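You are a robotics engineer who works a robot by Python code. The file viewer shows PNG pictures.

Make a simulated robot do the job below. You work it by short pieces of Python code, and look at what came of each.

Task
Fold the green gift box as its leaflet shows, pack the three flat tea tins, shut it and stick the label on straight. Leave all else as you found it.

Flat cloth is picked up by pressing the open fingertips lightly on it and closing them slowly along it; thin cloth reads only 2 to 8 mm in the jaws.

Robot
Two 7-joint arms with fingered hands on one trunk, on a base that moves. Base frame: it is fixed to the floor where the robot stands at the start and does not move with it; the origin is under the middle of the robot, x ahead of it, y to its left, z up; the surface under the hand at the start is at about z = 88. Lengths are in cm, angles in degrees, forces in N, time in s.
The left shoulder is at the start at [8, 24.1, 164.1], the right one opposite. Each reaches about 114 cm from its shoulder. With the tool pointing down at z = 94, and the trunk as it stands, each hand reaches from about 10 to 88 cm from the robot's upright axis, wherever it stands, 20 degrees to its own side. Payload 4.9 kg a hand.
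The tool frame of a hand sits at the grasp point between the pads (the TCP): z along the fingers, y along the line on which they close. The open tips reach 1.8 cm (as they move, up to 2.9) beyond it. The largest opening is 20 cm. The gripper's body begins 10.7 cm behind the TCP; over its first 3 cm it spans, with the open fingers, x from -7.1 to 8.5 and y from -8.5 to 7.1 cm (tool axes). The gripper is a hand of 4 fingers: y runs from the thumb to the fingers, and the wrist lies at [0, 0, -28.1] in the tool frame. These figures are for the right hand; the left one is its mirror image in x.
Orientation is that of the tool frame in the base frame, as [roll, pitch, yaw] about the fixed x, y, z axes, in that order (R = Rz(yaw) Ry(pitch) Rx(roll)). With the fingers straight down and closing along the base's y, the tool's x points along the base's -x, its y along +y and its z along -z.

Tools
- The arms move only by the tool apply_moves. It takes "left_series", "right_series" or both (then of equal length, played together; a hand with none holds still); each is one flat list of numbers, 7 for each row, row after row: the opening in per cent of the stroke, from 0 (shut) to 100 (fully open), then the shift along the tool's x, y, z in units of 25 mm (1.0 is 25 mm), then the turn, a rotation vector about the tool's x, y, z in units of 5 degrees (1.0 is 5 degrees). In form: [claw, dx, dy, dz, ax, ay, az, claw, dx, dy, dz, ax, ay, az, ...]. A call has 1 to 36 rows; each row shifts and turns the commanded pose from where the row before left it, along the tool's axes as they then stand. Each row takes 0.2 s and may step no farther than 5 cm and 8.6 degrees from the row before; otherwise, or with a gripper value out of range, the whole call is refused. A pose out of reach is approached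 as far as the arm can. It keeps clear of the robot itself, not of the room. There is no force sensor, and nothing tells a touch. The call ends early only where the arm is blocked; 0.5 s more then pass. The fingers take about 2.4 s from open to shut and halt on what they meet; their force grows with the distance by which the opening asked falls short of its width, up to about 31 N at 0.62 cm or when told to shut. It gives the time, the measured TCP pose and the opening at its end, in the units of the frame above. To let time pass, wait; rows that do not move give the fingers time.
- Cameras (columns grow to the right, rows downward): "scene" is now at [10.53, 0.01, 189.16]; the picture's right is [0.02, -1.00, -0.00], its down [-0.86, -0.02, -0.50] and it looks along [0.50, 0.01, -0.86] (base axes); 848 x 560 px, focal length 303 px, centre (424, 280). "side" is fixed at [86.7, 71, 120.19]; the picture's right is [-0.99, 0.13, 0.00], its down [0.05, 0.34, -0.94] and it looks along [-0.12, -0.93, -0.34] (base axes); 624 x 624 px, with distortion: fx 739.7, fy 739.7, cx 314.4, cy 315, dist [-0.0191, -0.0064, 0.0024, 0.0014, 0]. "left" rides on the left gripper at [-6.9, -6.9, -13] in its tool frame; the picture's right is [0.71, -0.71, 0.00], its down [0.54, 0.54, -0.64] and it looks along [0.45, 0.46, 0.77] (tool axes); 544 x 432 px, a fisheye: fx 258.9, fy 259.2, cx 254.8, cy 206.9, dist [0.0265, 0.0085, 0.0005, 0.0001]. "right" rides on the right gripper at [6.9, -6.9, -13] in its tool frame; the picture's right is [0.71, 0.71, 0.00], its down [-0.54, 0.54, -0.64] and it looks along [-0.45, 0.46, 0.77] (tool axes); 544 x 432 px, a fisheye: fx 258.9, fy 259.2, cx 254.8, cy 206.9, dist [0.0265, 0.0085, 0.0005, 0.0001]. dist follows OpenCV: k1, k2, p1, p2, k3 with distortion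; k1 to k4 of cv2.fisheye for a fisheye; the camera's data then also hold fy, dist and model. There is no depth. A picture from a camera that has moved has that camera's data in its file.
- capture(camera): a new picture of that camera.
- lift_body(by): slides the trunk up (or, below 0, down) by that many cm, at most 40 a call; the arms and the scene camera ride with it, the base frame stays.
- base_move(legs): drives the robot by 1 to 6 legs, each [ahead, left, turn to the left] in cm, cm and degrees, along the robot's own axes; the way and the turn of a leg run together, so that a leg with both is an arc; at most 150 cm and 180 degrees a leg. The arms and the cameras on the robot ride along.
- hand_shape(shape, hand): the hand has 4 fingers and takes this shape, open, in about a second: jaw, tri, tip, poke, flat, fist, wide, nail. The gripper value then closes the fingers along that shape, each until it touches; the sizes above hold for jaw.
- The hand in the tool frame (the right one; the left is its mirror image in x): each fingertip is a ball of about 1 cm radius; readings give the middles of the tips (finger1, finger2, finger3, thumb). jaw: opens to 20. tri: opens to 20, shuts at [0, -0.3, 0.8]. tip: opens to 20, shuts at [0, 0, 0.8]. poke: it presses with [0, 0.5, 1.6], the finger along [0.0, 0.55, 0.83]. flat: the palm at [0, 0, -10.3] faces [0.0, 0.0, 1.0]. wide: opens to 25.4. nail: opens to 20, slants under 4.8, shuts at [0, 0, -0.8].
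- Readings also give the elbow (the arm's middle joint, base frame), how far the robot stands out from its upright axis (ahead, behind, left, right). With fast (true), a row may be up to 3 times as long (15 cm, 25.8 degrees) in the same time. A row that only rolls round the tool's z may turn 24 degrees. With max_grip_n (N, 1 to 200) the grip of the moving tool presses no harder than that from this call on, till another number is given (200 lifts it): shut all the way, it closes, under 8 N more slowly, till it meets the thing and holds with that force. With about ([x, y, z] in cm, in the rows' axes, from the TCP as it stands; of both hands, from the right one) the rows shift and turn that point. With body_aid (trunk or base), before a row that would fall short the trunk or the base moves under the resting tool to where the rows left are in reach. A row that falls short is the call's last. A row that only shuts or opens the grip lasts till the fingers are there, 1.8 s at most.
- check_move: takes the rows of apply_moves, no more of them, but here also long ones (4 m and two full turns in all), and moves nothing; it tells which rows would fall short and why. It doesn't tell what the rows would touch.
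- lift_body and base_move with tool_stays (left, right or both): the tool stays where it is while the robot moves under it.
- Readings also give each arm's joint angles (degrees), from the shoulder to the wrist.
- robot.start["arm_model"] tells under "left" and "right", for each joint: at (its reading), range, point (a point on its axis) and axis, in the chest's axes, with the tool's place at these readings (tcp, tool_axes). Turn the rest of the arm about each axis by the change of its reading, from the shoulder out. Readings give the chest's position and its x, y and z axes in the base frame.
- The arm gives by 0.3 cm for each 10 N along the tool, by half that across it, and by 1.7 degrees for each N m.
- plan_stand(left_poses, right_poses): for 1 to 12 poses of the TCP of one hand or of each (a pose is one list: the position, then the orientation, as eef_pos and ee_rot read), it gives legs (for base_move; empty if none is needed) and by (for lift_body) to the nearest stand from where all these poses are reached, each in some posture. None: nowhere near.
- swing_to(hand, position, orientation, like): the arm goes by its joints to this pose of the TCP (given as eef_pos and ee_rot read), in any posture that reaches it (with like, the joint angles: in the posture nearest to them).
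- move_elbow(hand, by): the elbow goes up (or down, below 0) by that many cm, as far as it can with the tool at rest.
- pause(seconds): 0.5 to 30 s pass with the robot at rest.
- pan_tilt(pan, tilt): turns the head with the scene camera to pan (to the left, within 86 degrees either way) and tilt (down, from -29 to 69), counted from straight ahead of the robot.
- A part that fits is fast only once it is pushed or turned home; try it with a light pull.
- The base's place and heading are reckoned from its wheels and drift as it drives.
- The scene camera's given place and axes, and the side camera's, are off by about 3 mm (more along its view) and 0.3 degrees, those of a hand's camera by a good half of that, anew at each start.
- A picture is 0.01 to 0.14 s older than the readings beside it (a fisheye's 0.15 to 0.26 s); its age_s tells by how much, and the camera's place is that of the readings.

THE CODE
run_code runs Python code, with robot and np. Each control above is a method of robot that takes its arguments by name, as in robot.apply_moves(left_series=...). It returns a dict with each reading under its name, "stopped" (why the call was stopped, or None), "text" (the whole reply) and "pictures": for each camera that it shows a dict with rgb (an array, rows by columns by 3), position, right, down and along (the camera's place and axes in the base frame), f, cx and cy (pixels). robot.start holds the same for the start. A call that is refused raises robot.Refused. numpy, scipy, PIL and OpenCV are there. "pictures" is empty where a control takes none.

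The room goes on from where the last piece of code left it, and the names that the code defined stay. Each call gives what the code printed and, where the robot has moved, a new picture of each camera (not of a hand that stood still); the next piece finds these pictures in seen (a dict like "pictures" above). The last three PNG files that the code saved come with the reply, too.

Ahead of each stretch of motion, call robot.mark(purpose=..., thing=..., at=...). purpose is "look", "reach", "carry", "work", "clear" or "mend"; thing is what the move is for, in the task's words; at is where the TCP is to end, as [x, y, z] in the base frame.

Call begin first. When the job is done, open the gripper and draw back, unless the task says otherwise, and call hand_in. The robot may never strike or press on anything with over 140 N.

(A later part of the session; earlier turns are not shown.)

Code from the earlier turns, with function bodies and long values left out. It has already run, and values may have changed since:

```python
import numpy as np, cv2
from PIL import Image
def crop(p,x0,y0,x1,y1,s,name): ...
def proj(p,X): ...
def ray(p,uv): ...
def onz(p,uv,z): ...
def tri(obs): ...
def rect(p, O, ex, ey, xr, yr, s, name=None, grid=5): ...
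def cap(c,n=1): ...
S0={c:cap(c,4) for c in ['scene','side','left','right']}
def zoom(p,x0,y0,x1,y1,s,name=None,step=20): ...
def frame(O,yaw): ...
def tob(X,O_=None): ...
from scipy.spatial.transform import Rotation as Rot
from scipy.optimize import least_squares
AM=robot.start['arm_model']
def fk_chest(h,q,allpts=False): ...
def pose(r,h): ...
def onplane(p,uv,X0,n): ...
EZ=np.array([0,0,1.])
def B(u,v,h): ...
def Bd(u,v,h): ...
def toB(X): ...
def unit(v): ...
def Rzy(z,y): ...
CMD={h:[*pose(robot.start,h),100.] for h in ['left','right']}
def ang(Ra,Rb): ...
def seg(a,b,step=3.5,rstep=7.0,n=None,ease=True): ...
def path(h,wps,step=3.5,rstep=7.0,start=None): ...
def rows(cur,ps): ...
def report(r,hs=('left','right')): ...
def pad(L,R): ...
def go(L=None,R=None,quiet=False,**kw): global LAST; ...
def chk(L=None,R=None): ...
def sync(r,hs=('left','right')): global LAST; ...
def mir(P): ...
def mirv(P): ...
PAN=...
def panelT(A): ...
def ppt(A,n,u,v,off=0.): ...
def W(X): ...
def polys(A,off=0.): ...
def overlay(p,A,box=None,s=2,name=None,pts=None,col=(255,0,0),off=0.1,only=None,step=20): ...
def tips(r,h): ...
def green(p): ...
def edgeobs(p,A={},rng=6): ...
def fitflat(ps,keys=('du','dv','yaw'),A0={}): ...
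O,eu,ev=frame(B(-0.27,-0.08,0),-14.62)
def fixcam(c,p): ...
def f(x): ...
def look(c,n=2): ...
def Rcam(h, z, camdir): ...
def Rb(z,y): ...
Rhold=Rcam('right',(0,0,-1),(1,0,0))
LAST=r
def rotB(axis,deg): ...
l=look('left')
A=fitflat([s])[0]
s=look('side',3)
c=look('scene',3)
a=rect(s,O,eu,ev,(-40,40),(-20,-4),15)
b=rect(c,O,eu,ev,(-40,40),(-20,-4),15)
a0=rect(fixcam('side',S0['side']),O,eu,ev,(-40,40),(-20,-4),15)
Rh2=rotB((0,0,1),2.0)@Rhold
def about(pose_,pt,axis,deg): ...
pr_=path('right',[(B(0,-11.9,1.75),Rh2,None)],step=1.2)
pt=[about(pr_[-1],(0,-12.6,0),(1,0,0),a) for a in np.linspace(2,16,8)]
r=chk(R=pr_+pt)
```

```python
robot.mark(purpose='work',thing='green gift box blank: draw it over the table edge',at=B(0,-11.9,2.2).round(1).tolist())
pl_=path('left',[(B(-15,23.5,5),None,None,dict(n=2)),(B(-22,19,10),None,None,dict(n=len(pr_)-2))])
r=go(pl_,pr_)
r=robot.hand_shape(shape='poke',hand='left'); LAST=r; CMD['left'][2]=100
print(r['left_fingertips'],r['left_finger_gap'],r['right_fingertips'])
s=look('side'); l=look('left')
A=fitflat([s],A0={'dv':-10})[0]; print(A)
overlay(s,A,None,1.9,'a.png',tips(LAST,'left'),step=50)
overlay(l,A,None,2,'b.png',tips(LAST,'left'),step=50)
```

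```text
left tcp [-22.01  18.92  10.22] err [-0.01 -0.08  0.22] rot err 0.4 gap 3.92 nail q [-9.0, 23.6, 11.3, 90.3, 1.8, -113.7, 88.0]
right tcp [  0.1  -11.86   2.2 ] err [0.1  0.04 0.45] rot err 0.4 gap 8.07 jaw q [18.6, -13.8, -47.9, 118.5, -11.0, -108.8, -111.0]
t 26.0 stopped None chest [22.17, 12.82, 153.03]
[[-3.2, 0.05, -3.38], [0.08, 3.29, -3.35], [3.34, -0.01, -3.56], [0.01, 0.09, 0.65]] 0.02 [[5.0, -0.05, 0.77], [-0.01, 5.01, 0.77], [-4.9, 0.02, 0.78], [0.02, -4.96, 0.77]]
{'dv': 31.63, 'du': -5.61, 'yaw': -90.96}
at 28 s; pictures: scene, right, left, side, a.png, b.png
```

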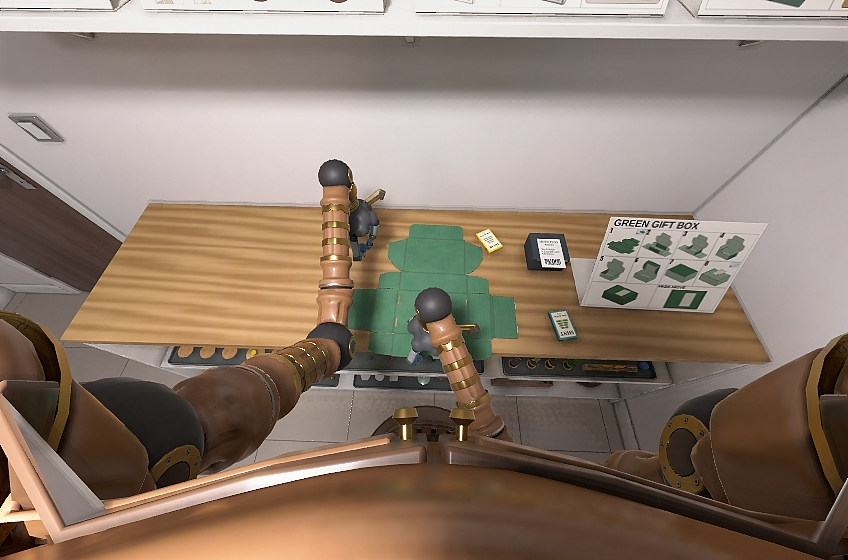

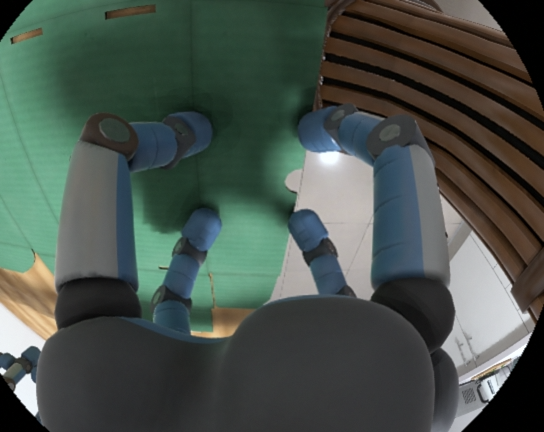

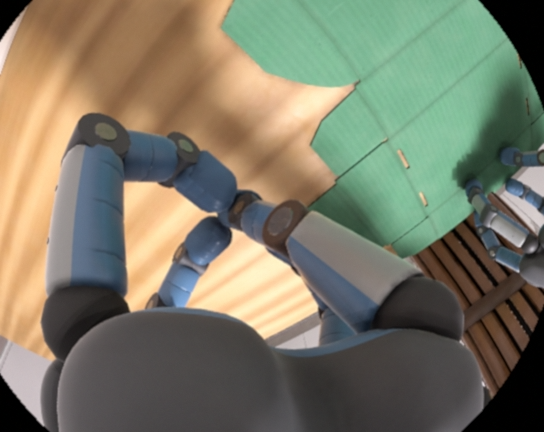

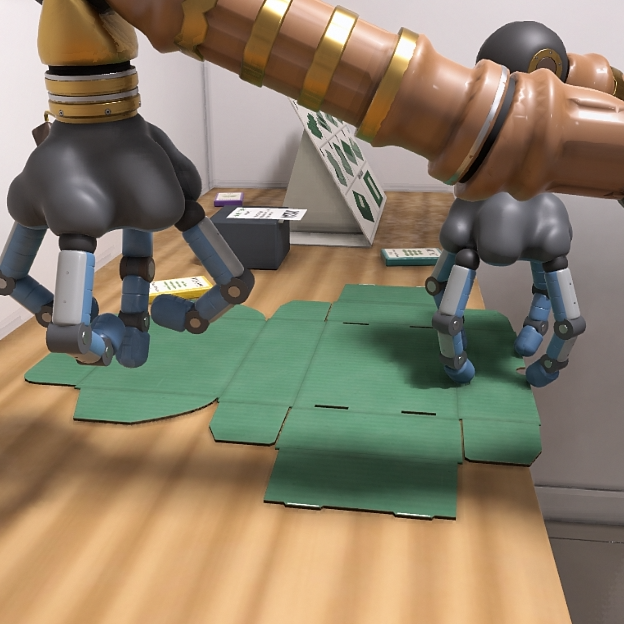

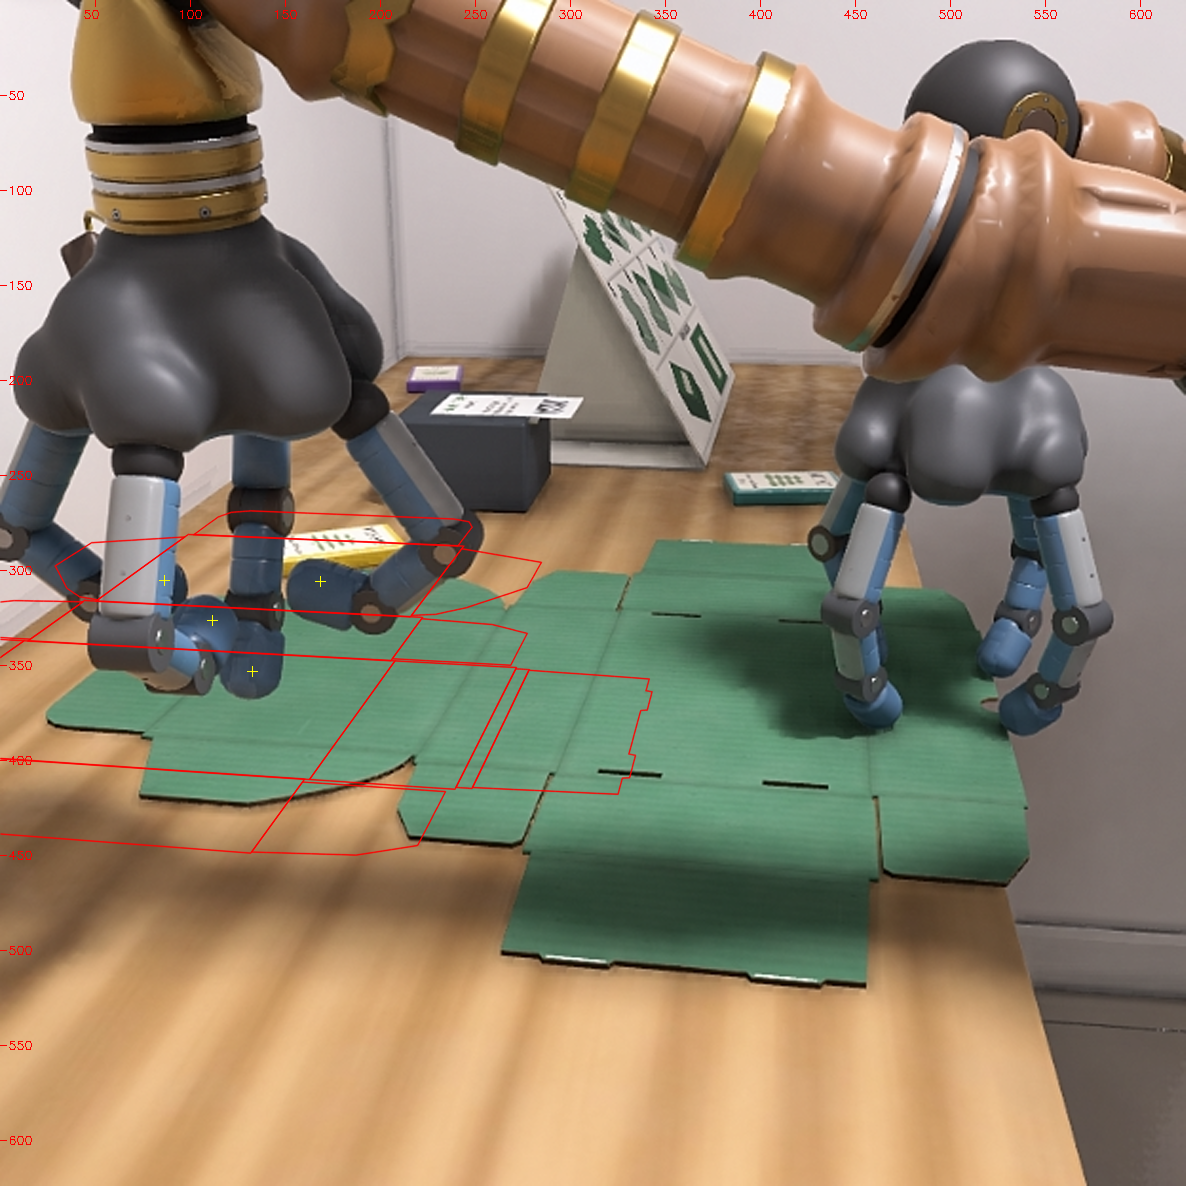

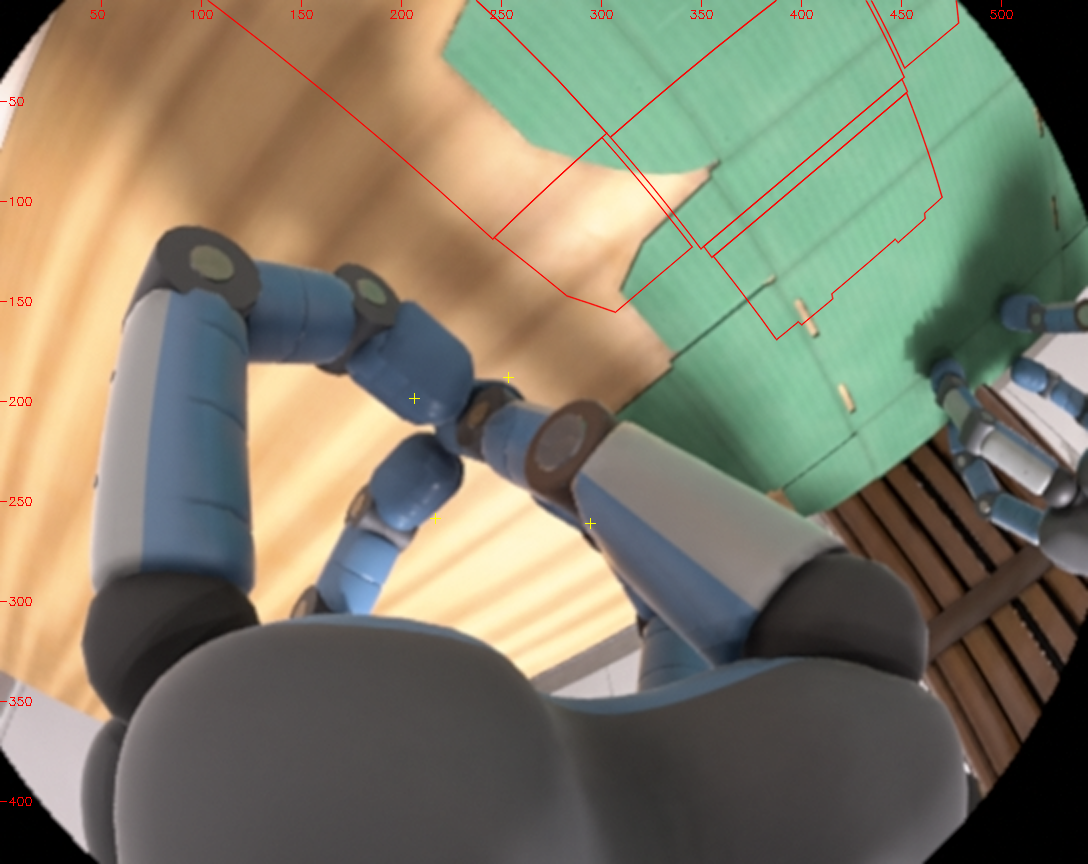

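```python
A={'du':0.27,'dv':-0.22,'yaw':-2.08}
print(fitflat([look('side')],A0=A),fitflat([look('left')],A0=A))
FB=np.array([5.7,-11.3]);L1,L2,L3=6.6,4.1,2.55
def fing(r,z=0.8,sl=None):
    if sl is None: sl=np.interp(r,[1,4.9,6.5,11],[45,36,27,-5])
    tip=np.array([r,z]); dip=tip+L3*np.array([np.sin(np.radians(sl)),-np.cos(np.radians(sl))])
    d=dip-FB; D=min(np.linalg.norm(d),L1+L2-1e-3); a=(L1**2-L2**2+D*D)/(2*D); hh=np.sqrt(max(L1**2-a*a,0)); e=unit(d)
    pip=FB+a*e+hh*np.array([e[1],-e[0]]); return [FB,pip,dip,tip]
print([np.round(fing(r),1).tolist() for r in (1,4.9,11)])
def handpts(h,shape,claw):
    r=1+claw/10
    sx=1 if h=='right' else -1
    dirs={'f1':(sx,0),'f2':(0,1),'f3':(-sx,0),'th':(0,-1)}
    if shape=='jaw': F={k:fing(r) for k in dirs}
    elif shape=='poke':
        F={k:[FB,np.array([9.3,-5.9]),np.array([5.9,-3.1]),np.array([3.3,-3.4])] for k in dirs}; F['th']=[FB,np.array([3.4,-5.0]),np.array([1.4,-1.4]),np.array([0,.75])]
    elif shape in('nail','tip'):
        sp=[FB,np.array([10,-6.3]),np.array([12.7,-3.1]),np.array([14.4,-1.1])]
        f=fing(r,-.83,80) if shape=='nail' else fing(r)
        F={'f1':sp,'f3':sp,'f2':f,'th':f}
    elif shape=='flat':
        F={k:[FB,np.array([5.7,-4.7]),np.array([5.7,-.6]),np.array([5.7,1.9])] for k in dirs}
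    P=[];Rr=[];N=[]
    for k,f in F.items():
        for i,(n,r0,r1) in enumerate([(6,1.3,1.2),(4,1.15,1.0),(3,1.15,1.1)]):
            for t in np.linspace(0,1,n+1)[(1 if i else 0):]:
                q=f[i]+(f[i+1]-f[i])*t; P.append([dirs[k][0]*q[0],dirs[k][1]*q[0],q[1]]); Rr.append(r0+(r1-r0)*t); N.append(k+'pmd'[i])
    for a in np.radians(np.arange(0,360,30)):
        for z,rr in ((-12.3,4.6),(-14.8,4.3)):
            P.append([rr*np.cos(a),rr*np.sin(a),z]);Rr.append(2.2);N.append('palm')
    for z,rr in((-14,3.6),(-17.5,4),(-21,3.3),(-24.5,3.8),(-28.1,4.6)): P.append([0,0,z]);Rr.append(rr);N.append('wrist')
    for q,rr in(([6.9*sx*1.03,-7.1,-13.6],1.5),([5.3*sx,-5.3,-14.5],.8),([5*sx,-5,-16.5],.5)): P.append(q);Rr.append(rr);N.append('cam')
    return np.array(P,float),np.array(Rr),np.array(N)
def handB(h,shape,ps):
    P,Rr,N=handpts(h,shape,ps[2]); return toB(ps[0]+P@ps[1].T),Rr,N
def dpoly(Q,poly):
    poly=np.array(poly,float); a=poly; b=np.roll(poly,-1,0); ab=b-a
    t=np.clip(((Q[:,None,:2]-a)*ab).sum(-1)/(ab*ab).sum(-1),0,1); d=np.linalg.norm(Q[:,None,:2]-(a+t[...,None]*ab),axis=-1).min(1)
    x,y=Q[:,0:1],Q[:,1:2]
    ins=(((a[:,1]>y)!=(b[:,1]>y))&(x<ab[:,0]*(y-a[:,1])/(ab[:,1]+1e-12)+a[:,0])).sum(1)%2==1
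    return np.hypot(np.where(ins,0,d),Q[:,2])
def dpanels(HB,A):
    P,Rr,N=HB; T=panelT(A); out={}
    for n in PAN:
        R,t=T[n]; Q=(P-t)@R; d=dpoly(Q,PAN[n][3])-Rr-.12; i=d.argmin(); out[n]=(d[i],N[i],Q[i])
    return out
def dtable(HB):
    P,Rr,N=HB; dv=np.maximum(-12.7-P[:,1],0); dh=np.maximum(P[:,2],0)+np.maximum(-3-P[:,2],0)
    d=np.where((dv==0)&(P[:,2]<0),P[:,2],np.hypot(dv,dh))-Rr; d=np.minimum(d,45-P[:,1]-Rr); i=d.argmin(); return d[i],N[i]
def dhands(a,b):
    d=np.linalg.norm(a[0][:,None]-b[0][None],axis=-1)-a[1][:,None]-b[1][None]; i,j=np.unravel_index(d.argmin(),d.shape); return d[i,j],a[2][i]+'/'+b[2][j]
def clear(h,shape,ps,A,other=None,lim=1.0):
    HB=handB(h,shape,ps); s=''
    for n,(d,k,Q) in dpanels(HB,A).items():
        if d<lim: s+=' %s:%.1f(%s@%.1f,%.1f%s)'%(n,d,k,Q[0],Q[1],'+' if Q[2]>0 else '-')
    d,k=dtable(HB)
    if d<lim: s+=' table:%.1f(%s)'%(d,k)
    if other is not None:
        d,k=dhands(HB,other); s+=' hands:%.1f(%s)'%(d,k)
    return s
def chestT(r=None):
    r=r or LAST; return np.array(r['chest position']),np.array(r['chest axes']).T
def fk(h,q,r=None):
    c,Rc=chestT(r); p,R,pts=fk_chest(h,q,True); return c+Rc@p,Rc@R,c+np.array(pts)@Rc.T
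for h in CMD: print(toB(fk(h,LAST[h+'_joint angles'])[0]).round(2),toB(pose(LAST,h)[0]).round(2))
def ik(h,p,R,q0,r=None):
    rg=np.array(AM[h]['range']); q0=np.clip(q0,rg[:,0]+1,rg[:,1]-1)
    def f(q):
        a,S,_=fk(h,q,r); return np.r_[a-p,Rot.from_matrix(S.T@R).as_rotvec()*30,(q-q0)*0.003]
    s=least_squares(f,q0,bounds=(rg[:,0]+.5,rg[:,1]-.5)); return s.x,np.linalg.norm(s.fun[:6])
def iktrack(h,ps,q0=None,every=1,r=None):
    q=np.array(LAST[h+'_joint angles'] if q0 is None else q0,float); worst=0
    for i,w in enumerate(ps):
        q,e=ik(h,w[0],w[1],q,r); worst=max(worst,e)
    return q.round(0),round(worst,2)
def zdir(yaw,pitch): # yaw from +v toward +u, pitch below horizontal
    y,p=np.radians([yaw,pitch]); return np.array([np.sin(y)*np.cos(p),np.cos(y)*np.cos(p),-np.sin(p)])
for cd in [(0,0,1),(0,0,-1),(1,-.5,0),(-1,.5,0)]:
    R=Rcam('left',zdir(35,20),cd); pl_=path('left',[(B(-3,-17,-2),R,0)])
    print(cd,round(ang(CMD['left'][1],R)),iktrack('left',pl_))
```

```text
({'du': 0.28, 'dv': -0.13, 'yaw': -1.77}, [79], 0.6675449296089107) ({'du': 0.22, 'dv': -0.14, 'yaw': -1.73}, [26], 1.254626181066399)
[[[5.7, -11.3], [4.0, -4.9], [2.8, -1.0], [1.0, 0.8]], [[5.7, -11.3], [7.9, -5.1], [6.4, -1.3], [4.9, 0.8]], [[5.7, -11.3], [8.9, -5.5], [10.8, -1.7], [11.0, 0.8]]]
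[-22.07  18.5   10.51] [-21.98  18.91  10.24]
[  0.03 -12.22   2.41] [  0.13 -11.86   2.23]
(0, 0, 1) 67 (array([-40., -44.,  -3., 107.,  46.,  10.,  89.]), np.float64(0.0))
(0, 0, -1) 174 (array([ -57.,  -43.,   -0.,  107., -103.,  -21.,   67.]), np.float64(0.0))
(1, -0.5, 0) 101 (array([-30., -44.,  -5., 107.,  -9.,   7.,  53.]), np.float64(0.0))
(-1, 0.5, 0) 115 (array([  9., -48.,  -9., 107.,  91., -34., 113.]), np.float64(0.0))
at 28 s; pictures: none, as the robot has not moved
```

```python
def fing(r,z=0.8,sl=None):
    r=max(r,1.25)
    if sl is None:
        sl=np.interp(r,[1,4.9,6.5,11],[43,36,27,-5]); tip=np.array([r,z]); dip=tip+L3*np.array([np.sin(np.radians(sl)),-np.cos(np.radians(sl))])
        pip=np.array([np.interp(r,[1.25,4.9,11],[5.0,7.7,9.35]),np.interp(r,[1.25,4.9,11],[-4.7,-5.0,-5.8])]); return [FB,pip,dip,tip]
    tip=np.array([r,z]); dip=tip+np.array([2.7,-.45]); return [FB,np.array([r+5,-4.8]),dip,tip]
A={'du':0.27,'dv':-0.15,'yaw':-1.8}
def touch(h,shape,claw,R,A,n,uv,side=-1,tipt=(0,0,.8),gap=0.,panels=None,dmax=9):
    # TCP pose such that the hand, with its point tipt on the normal through uv of panel n, just touches the panel
    Rp,tp=panelT(A)[n]; X=Rp@np.array([*uv,0])+tp; nn=side*Rp[:,2]
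    def mk(d): return [W(X+d*nn)-R@np.array(tipt,float),R,claw]
    for d in np.arange(dmax,-.5,-.05):
        P,Rr,N=handB(h,shape,mk(d)); Q=(P-tp)@Rp
        if (dpoly(Q,PAN[n][3])-Rr-.12).min()<=gap: break
    return mk(d),d
Rhold=rotB((0,0,1),-1)@Rcam('right',(0,0,-1),(1,0,0))
holdR=[B(0.3,2.4,1.6),Rhold,40]
HR=handB('right','jaw',[holdR[0]+.6*EZ,Rhold,40])
Rf=Rcam('left',zdir(30,12),(0,0,1))
arc=[]
for th,rho in [(0,6.7),(12,6.5),(25,6.2),(40,5.9),(55,5.6),(70,5.4),(85,5.3),(97,5.3),(108,5.3)]:
    A1=dict(A,front=th); ps,d=touch('left','jaw',3,Rf,A1,'front',(-2,-7.7-rho)); arc.append(ps)
    print(th,round(d,2),toB(ps[0]).round(1),clear('left','jaw',ps,A1,HR),'|R',clear('right','jaw',[holdR[0]+.6*EZ,Rhold,40],A1))
pre=[arc[0][0]+Bd(-1.5,-3.5,-0.6),Rf,3]
pl_=path('left',[(B(-23,-4,11),CMD['left'][1]@Rot.from_rotvec(.55*Rot.from_matrix(CMD['left'][1].T@Rf).as_rotvec()).as_matrix(),3),(B(-14,-17.5,5),Rf,3),pre],step=3)
print(len(pl_),iktrack('left',pl_+arc))
r=chk(L=pl_+arc)
```

```text
0 4.4 [ -2.6 -15.2  -4.1]  front:-0.0(f1m@-5.9,-15.7-) table:0.1(f1d) hands:11.3(f1d/f2d) |R  base:0.1(f1d@3.5,-0.9+) back:0.8(thd@3.4,6.1+) table:0.3(f1d)
12 3.7 [ -2.6 -15.6  -2. ]  front:-0.0(f1m@-5.2,-15.6-) table:0.5(f1d) hands:11.0(f1d/f2d) |R  base:0.1(f1d@3.5,-0.9+) back:0.8(thd@3.4,6.1+) table:0.3(f1d)
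25 3.2 [ -2.6 -15.4   0. ]  front:-0.0(f1m@-4.5,-15.1-) table:0.5(f1d) hands:10.3(f1d/f2m) |R  base:0.1(f1d@3.5,-0.9+) back:0.8(thd@3.4,6.1+) table:0.3(f1d)
40 2.75 [ -2.6 -14.7   2. ]  front:-0.0(f1d@-3.9,-14.8-) table:0.3(f2d) hands:9.2(f1d/f2m) |R  base:0.1(f1d@3.5,-0.9+) back:0.8(thd@3.4,6.1+) table:0.3(f1d)
55 2.4 [ -2.5 -13.6   3.5]  front:-0.0(f1d@-3.9,-14.9-) table:0.9(f2d) hands:7.8(f1d/f2p) |R  base:0.1(f1d@3.5,-0.9+) back:0.8(thd@3.4,6.1+) table:0.3(f1d)
70 2.05 [ -2.5 -12.2   4.7]  front:-0.0(f1d@-2.7,-13.7-) hands:6.2(f1d/f2p) |R  base:0.1(f1d@3.5,-0.9+) back:0.8(thd@3.4,6.1+) table:0.3(f1d)
85 1.85 [ -2.4 -10.8   5.4]  front:-0.0(f1d@-2.7,-13.8-) hands:4.7(f1d/f2p) |R  base:0.1(f1d@3.5,-0.9+) back:0.8(thd@3.4,6.1+) table:0.3(f1d)
97 1.7 [-2.4 -9.5  5.8]  front:-0.0(f1d@-2.7,-14.0-) hands:3.5(f1d/f2p) |R  base:0.1(f1d@3.5,-0.9+) back:0.8(thd@3.4,6.1+) table:0.3(f1d)
108 1.75 [-2.4 -8.5  5.9]  front:-0.0(f2d@-2.9,-12.2-) hands:2.6(f1d/f2p) |R  base:0.1(f1d@3.5,-0.9+) back:0.8(thd@3.4,6.1+) table:0.3(f1d)
19 (array([ 20., -45., -15., 112.,  88., -36.,  25.]), np.float64(0.0))
every row is in reach
left fingertips at the last pose, as now bent (base frame): [[61.8, 8.2, 97.0], [61.2, 8.9, 92.5], [57.8, 5.8, 92.5], [62.8, 4.2, 93.9]]
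at 28 s; pictures: scene, side
```

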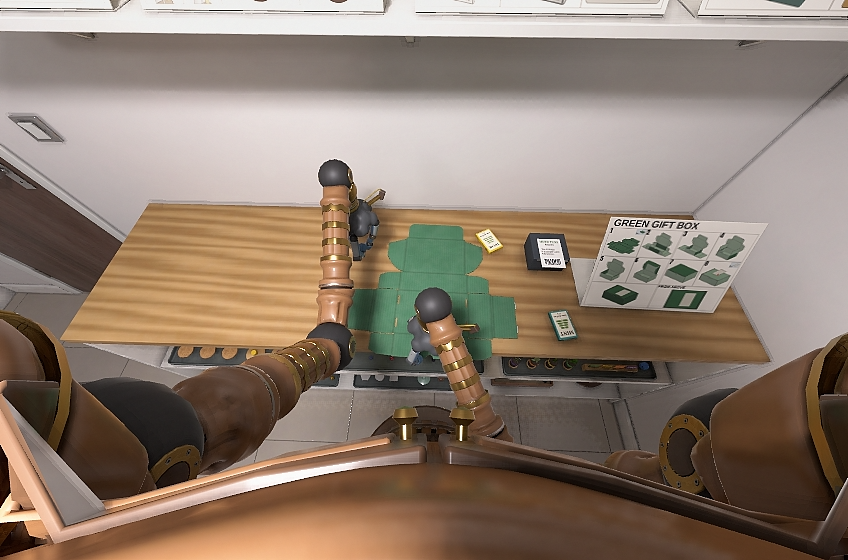

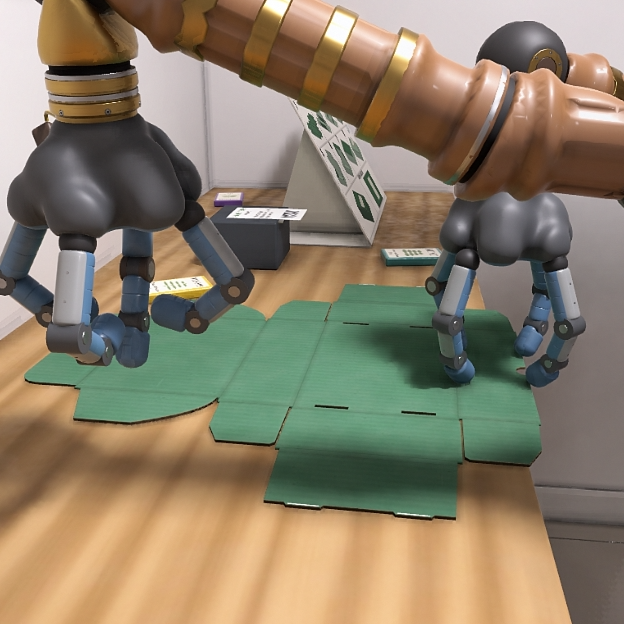

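```python
for i,dv in enumerate([-.7,-.5,-.4,-.4]): arc[i][0]=arc[i][0]+Bd(0,dv,0)
pre=[arc[0][0]+Bd(-0.5,-1.5,-0.2),Rf,3]
robot.mark(purpose='mend',thing='green gift box: hold the floor again, reach under the front wall',at=pre[0].round(1).tolist())
r=robot.hand_shape(shape='jaw',hand='left'); LAST=r; CMD['left'][2]=100
Rm=CMD['left'][1]@Rot.from_rotvec(.55*Rot.from_matrix(CMD['left'][1].T@Rf).as_rotvec()).as_matrix()
pl_=path('left',[(B(-24,-4,12),Rm,3),(B(-15,-19,5),Rf,3),pre],step=2.8)
for w in pl_: w[2]=3
pr_=path('right',[(B(0,-10.5,3.6),None,None,dict(n=2)),(B(0.3,1.5,3.6),Rhold,None,dict(n=4)),(*holdR,dict(n=3))])
r=go(pl_,pr_); print(r['left_fingertips'])
s=look('side'); l=look('left')
overlay(s,A,(250,150,624,560),2.8,'a.png',tips(LAST,'left'),step=50)
```

```text
left tcp [ -3.22 -17.55  -4.37] err [-0.15 -0.19 -0.06] rot err 0.3 gap 0.59 jaw q [5.3, -44.9, -9.7, 95.2, 127.0, -34.4, -11.4]
right tcp [0.48 2.37 2.35] err [ 0.18 -0.03  0.75] rot err 0.4 gap 7.98 jaw q [20.1, 9.9, -52.9, 102.2, 8.5, -108.0, -97.9]
t 34.7 stopped None chest [21.72, 12.82, 153.07]
[[-1.37, 0.02, 0.89], [0.0, 1.31, 0.83], [1.25, -0.01, 0.78], [-0.01, -1.44, 0.86]]
at 35 s; pictures: scene, right, left, side, a.png
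```

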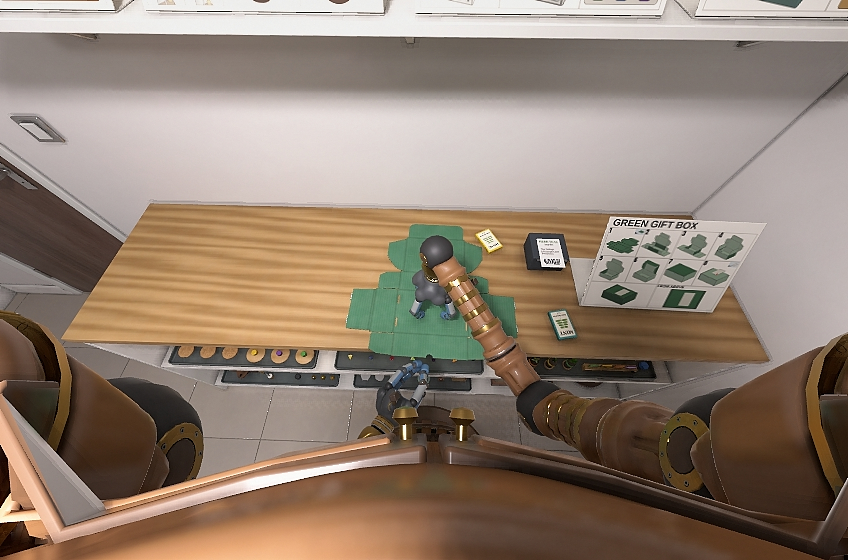

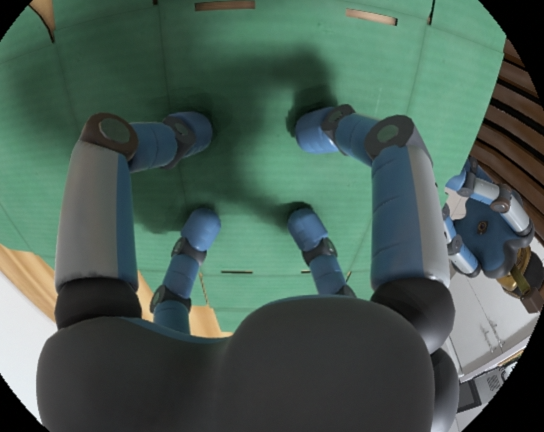

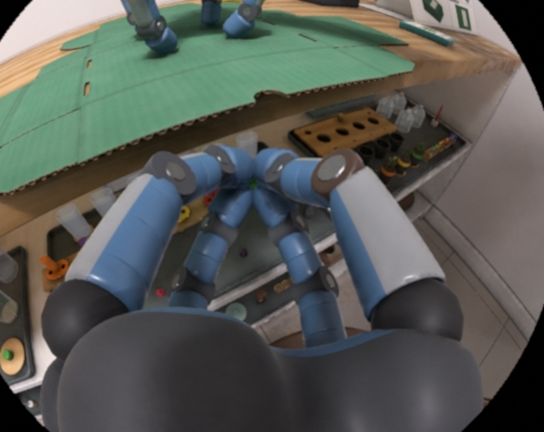

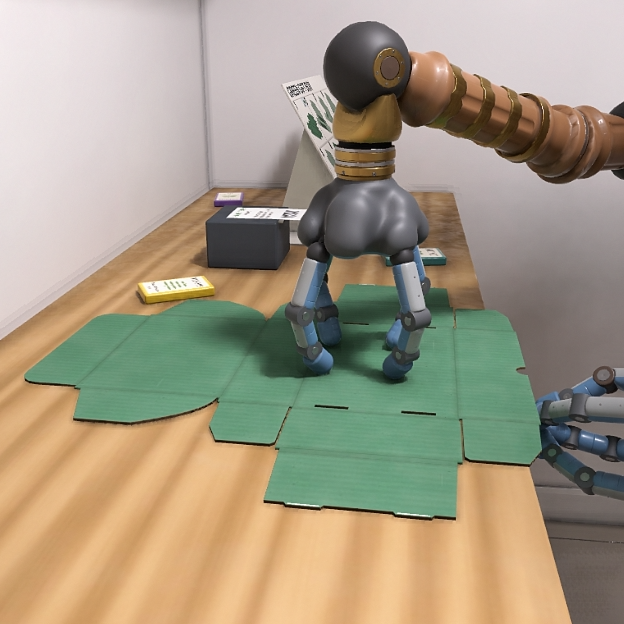

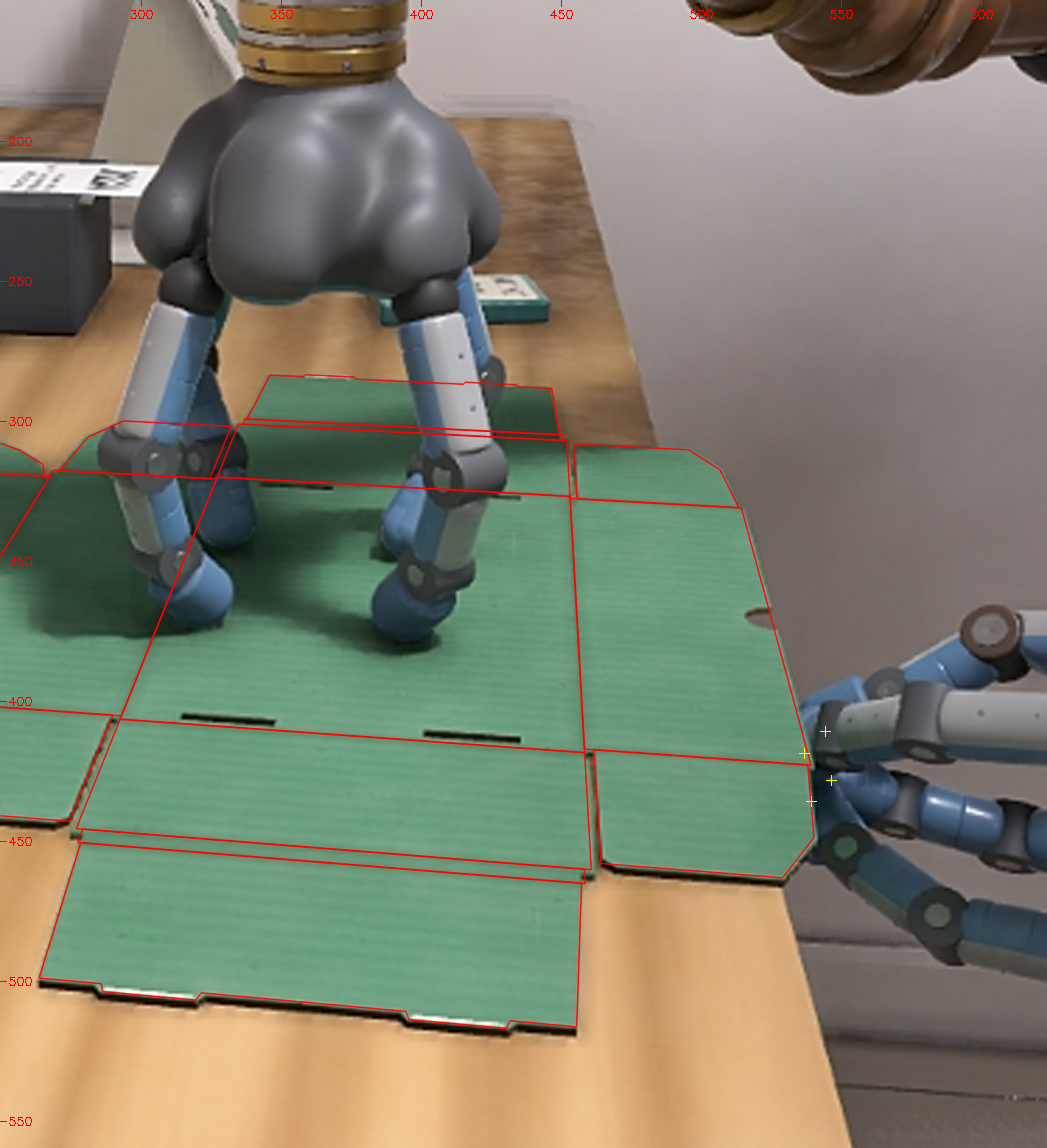

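```python
robot.mark(purpose='work',thing='front wall of the green gift box',at=arc[-1][0].round(1).tolist())
r=go(L=path('left',arc,step=1.6)); report(r,['right'])
def views(A,sbox=(200,150,624,560),ss=2.6,others=('left','right'),tp=None):
    global V
    V={c:look(c) for c in ('side','scene','left','right')}
    overlay(V['side'],A,sbox,ss,'a.png',tp,step=50)
    Image.fromarray(np.hstack([overlay(V[c],A,None,1.5,step=50) for c in others])).save('b.png')
    overlay(V['scene'],A,(330,200,550,400),4.5,'c.png')
views(dict(A,front=108))
```

```text
left tcp [-2.49 -8.69  6.01] err [-0.12 -0.2   0.14] rot err 0.2 gap 0.6 jaw q [-14.1, -40.8, -7.6, 112.4, 117.7, -11.2, 9.8]
t 38.2 stopped None chest [21.77, 12.86, 153.04]
right tcp [0.49 2.27 2.2 ] err [ 0.19 -0.13  0.6 ] rot err 0.3 gap 7.9 jaw q [20.1, 9.9, -52.9, 102.3, 8.4, -107.9, -97.7]
t 38.2 stopped None chest [21.77, 12.86, 153.04]
at 38 s; pictures: scene, left, side, a.png, b.png, c.png
```

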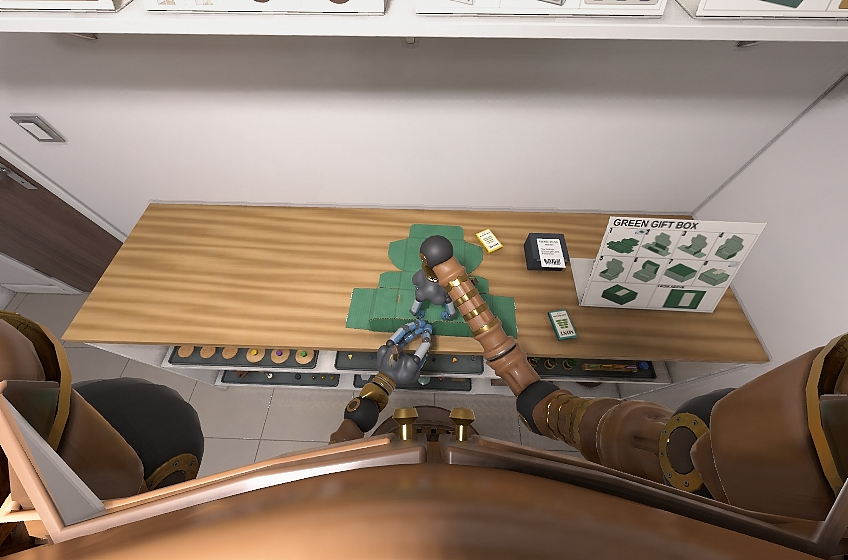

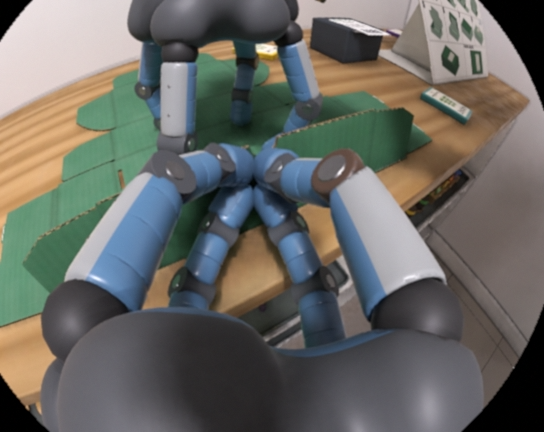

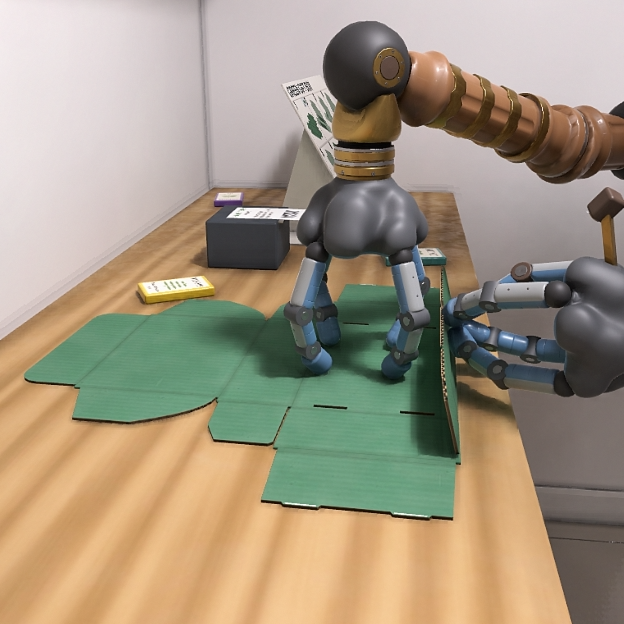

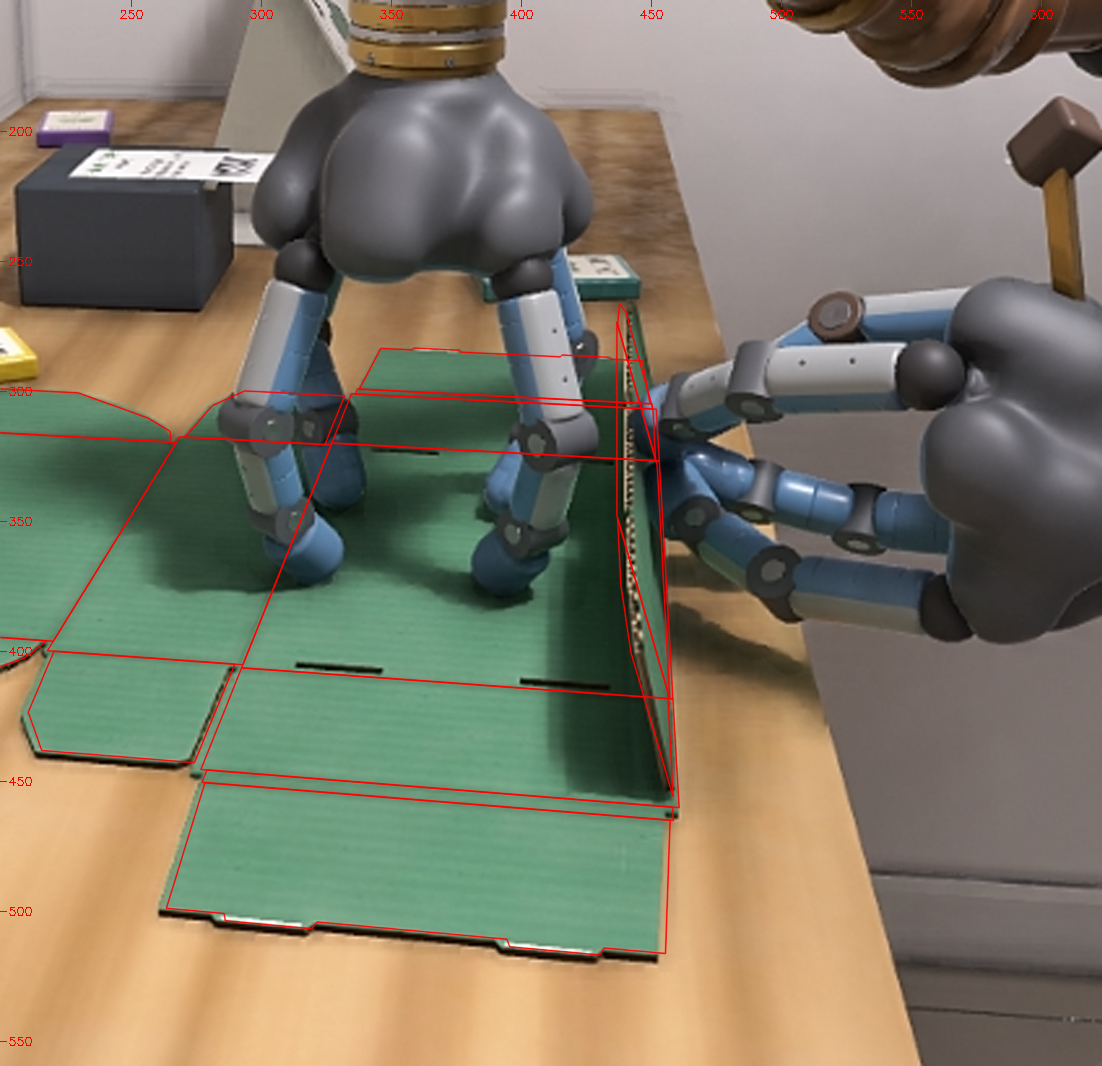

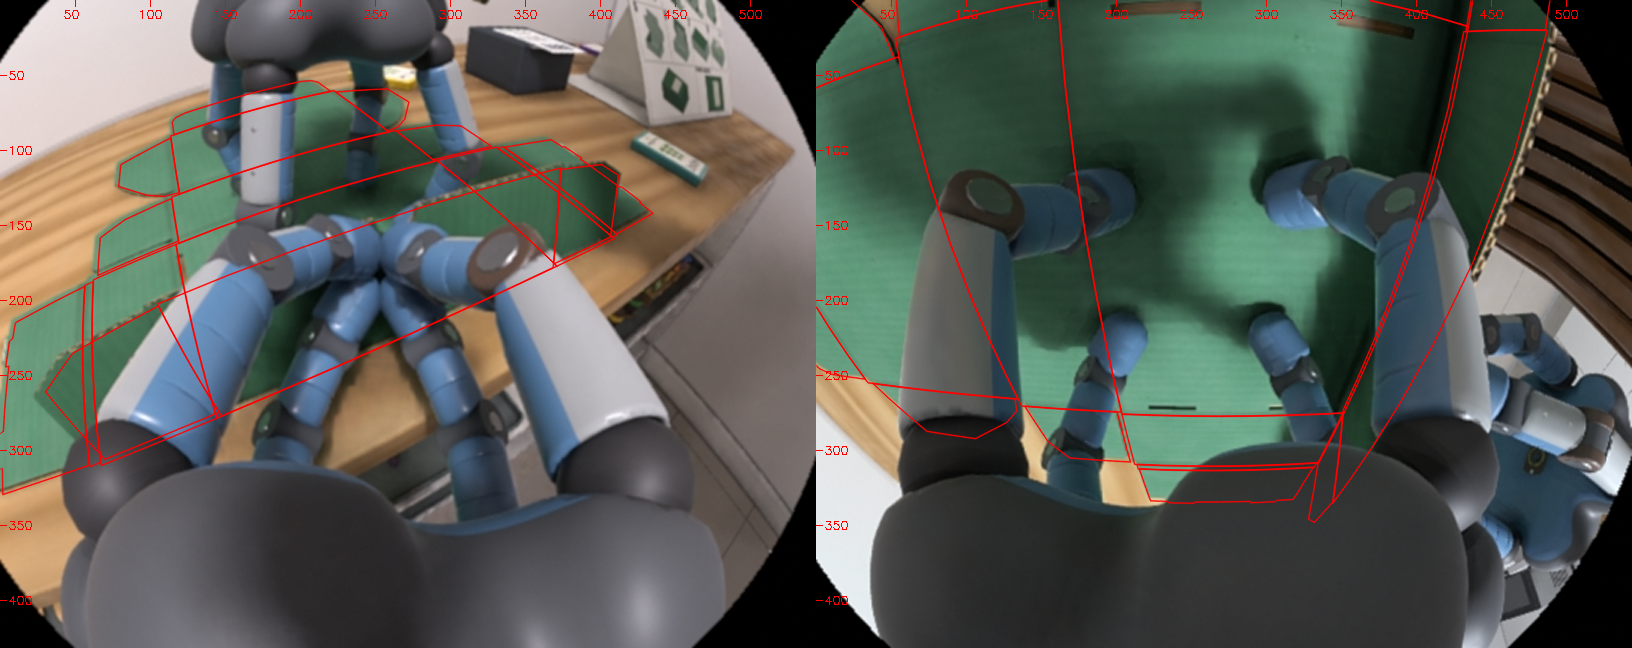

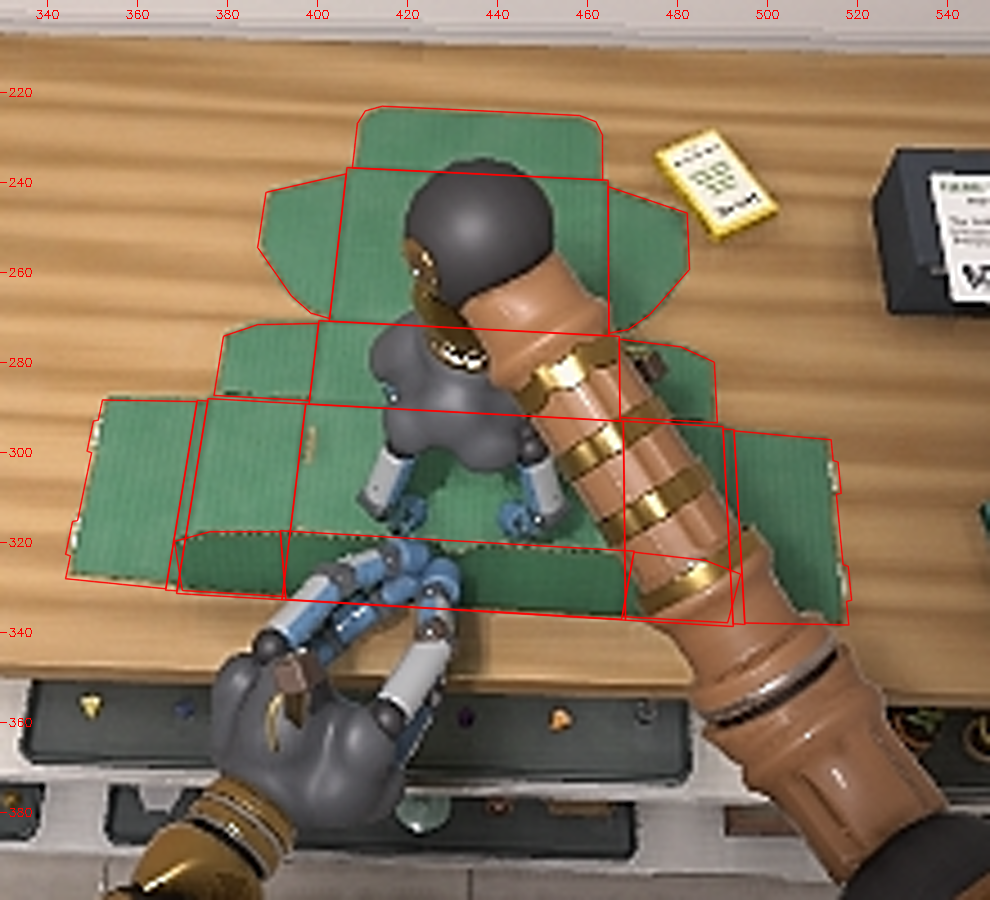

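```python
A={'du':0.27,'dv':0.0,'yaw':-2.0}
robot.mark(purpose='clear',thing='front wall of the green gift box',at=B(-5,-16,6).round(1).tolist())
r=go(L=path('left',[(B(-5,-16,6.5),None,None)],step=2))
views(dict(A,front=75))
```

```text
left tcp [ -5.16 -16.14   6.72] err [-0.16 -0.14  0.22] rot err 0.2 gap 0.53 jaw q [-7.0, -51.2, -7.0, 115.4, 121.3, -21.0, 2.2]
t 39.6 stopped None chest [21.77, 12.86, 153.06]
at 40 s; pictures: scene, left, side, a.png, b.png, c.png
```

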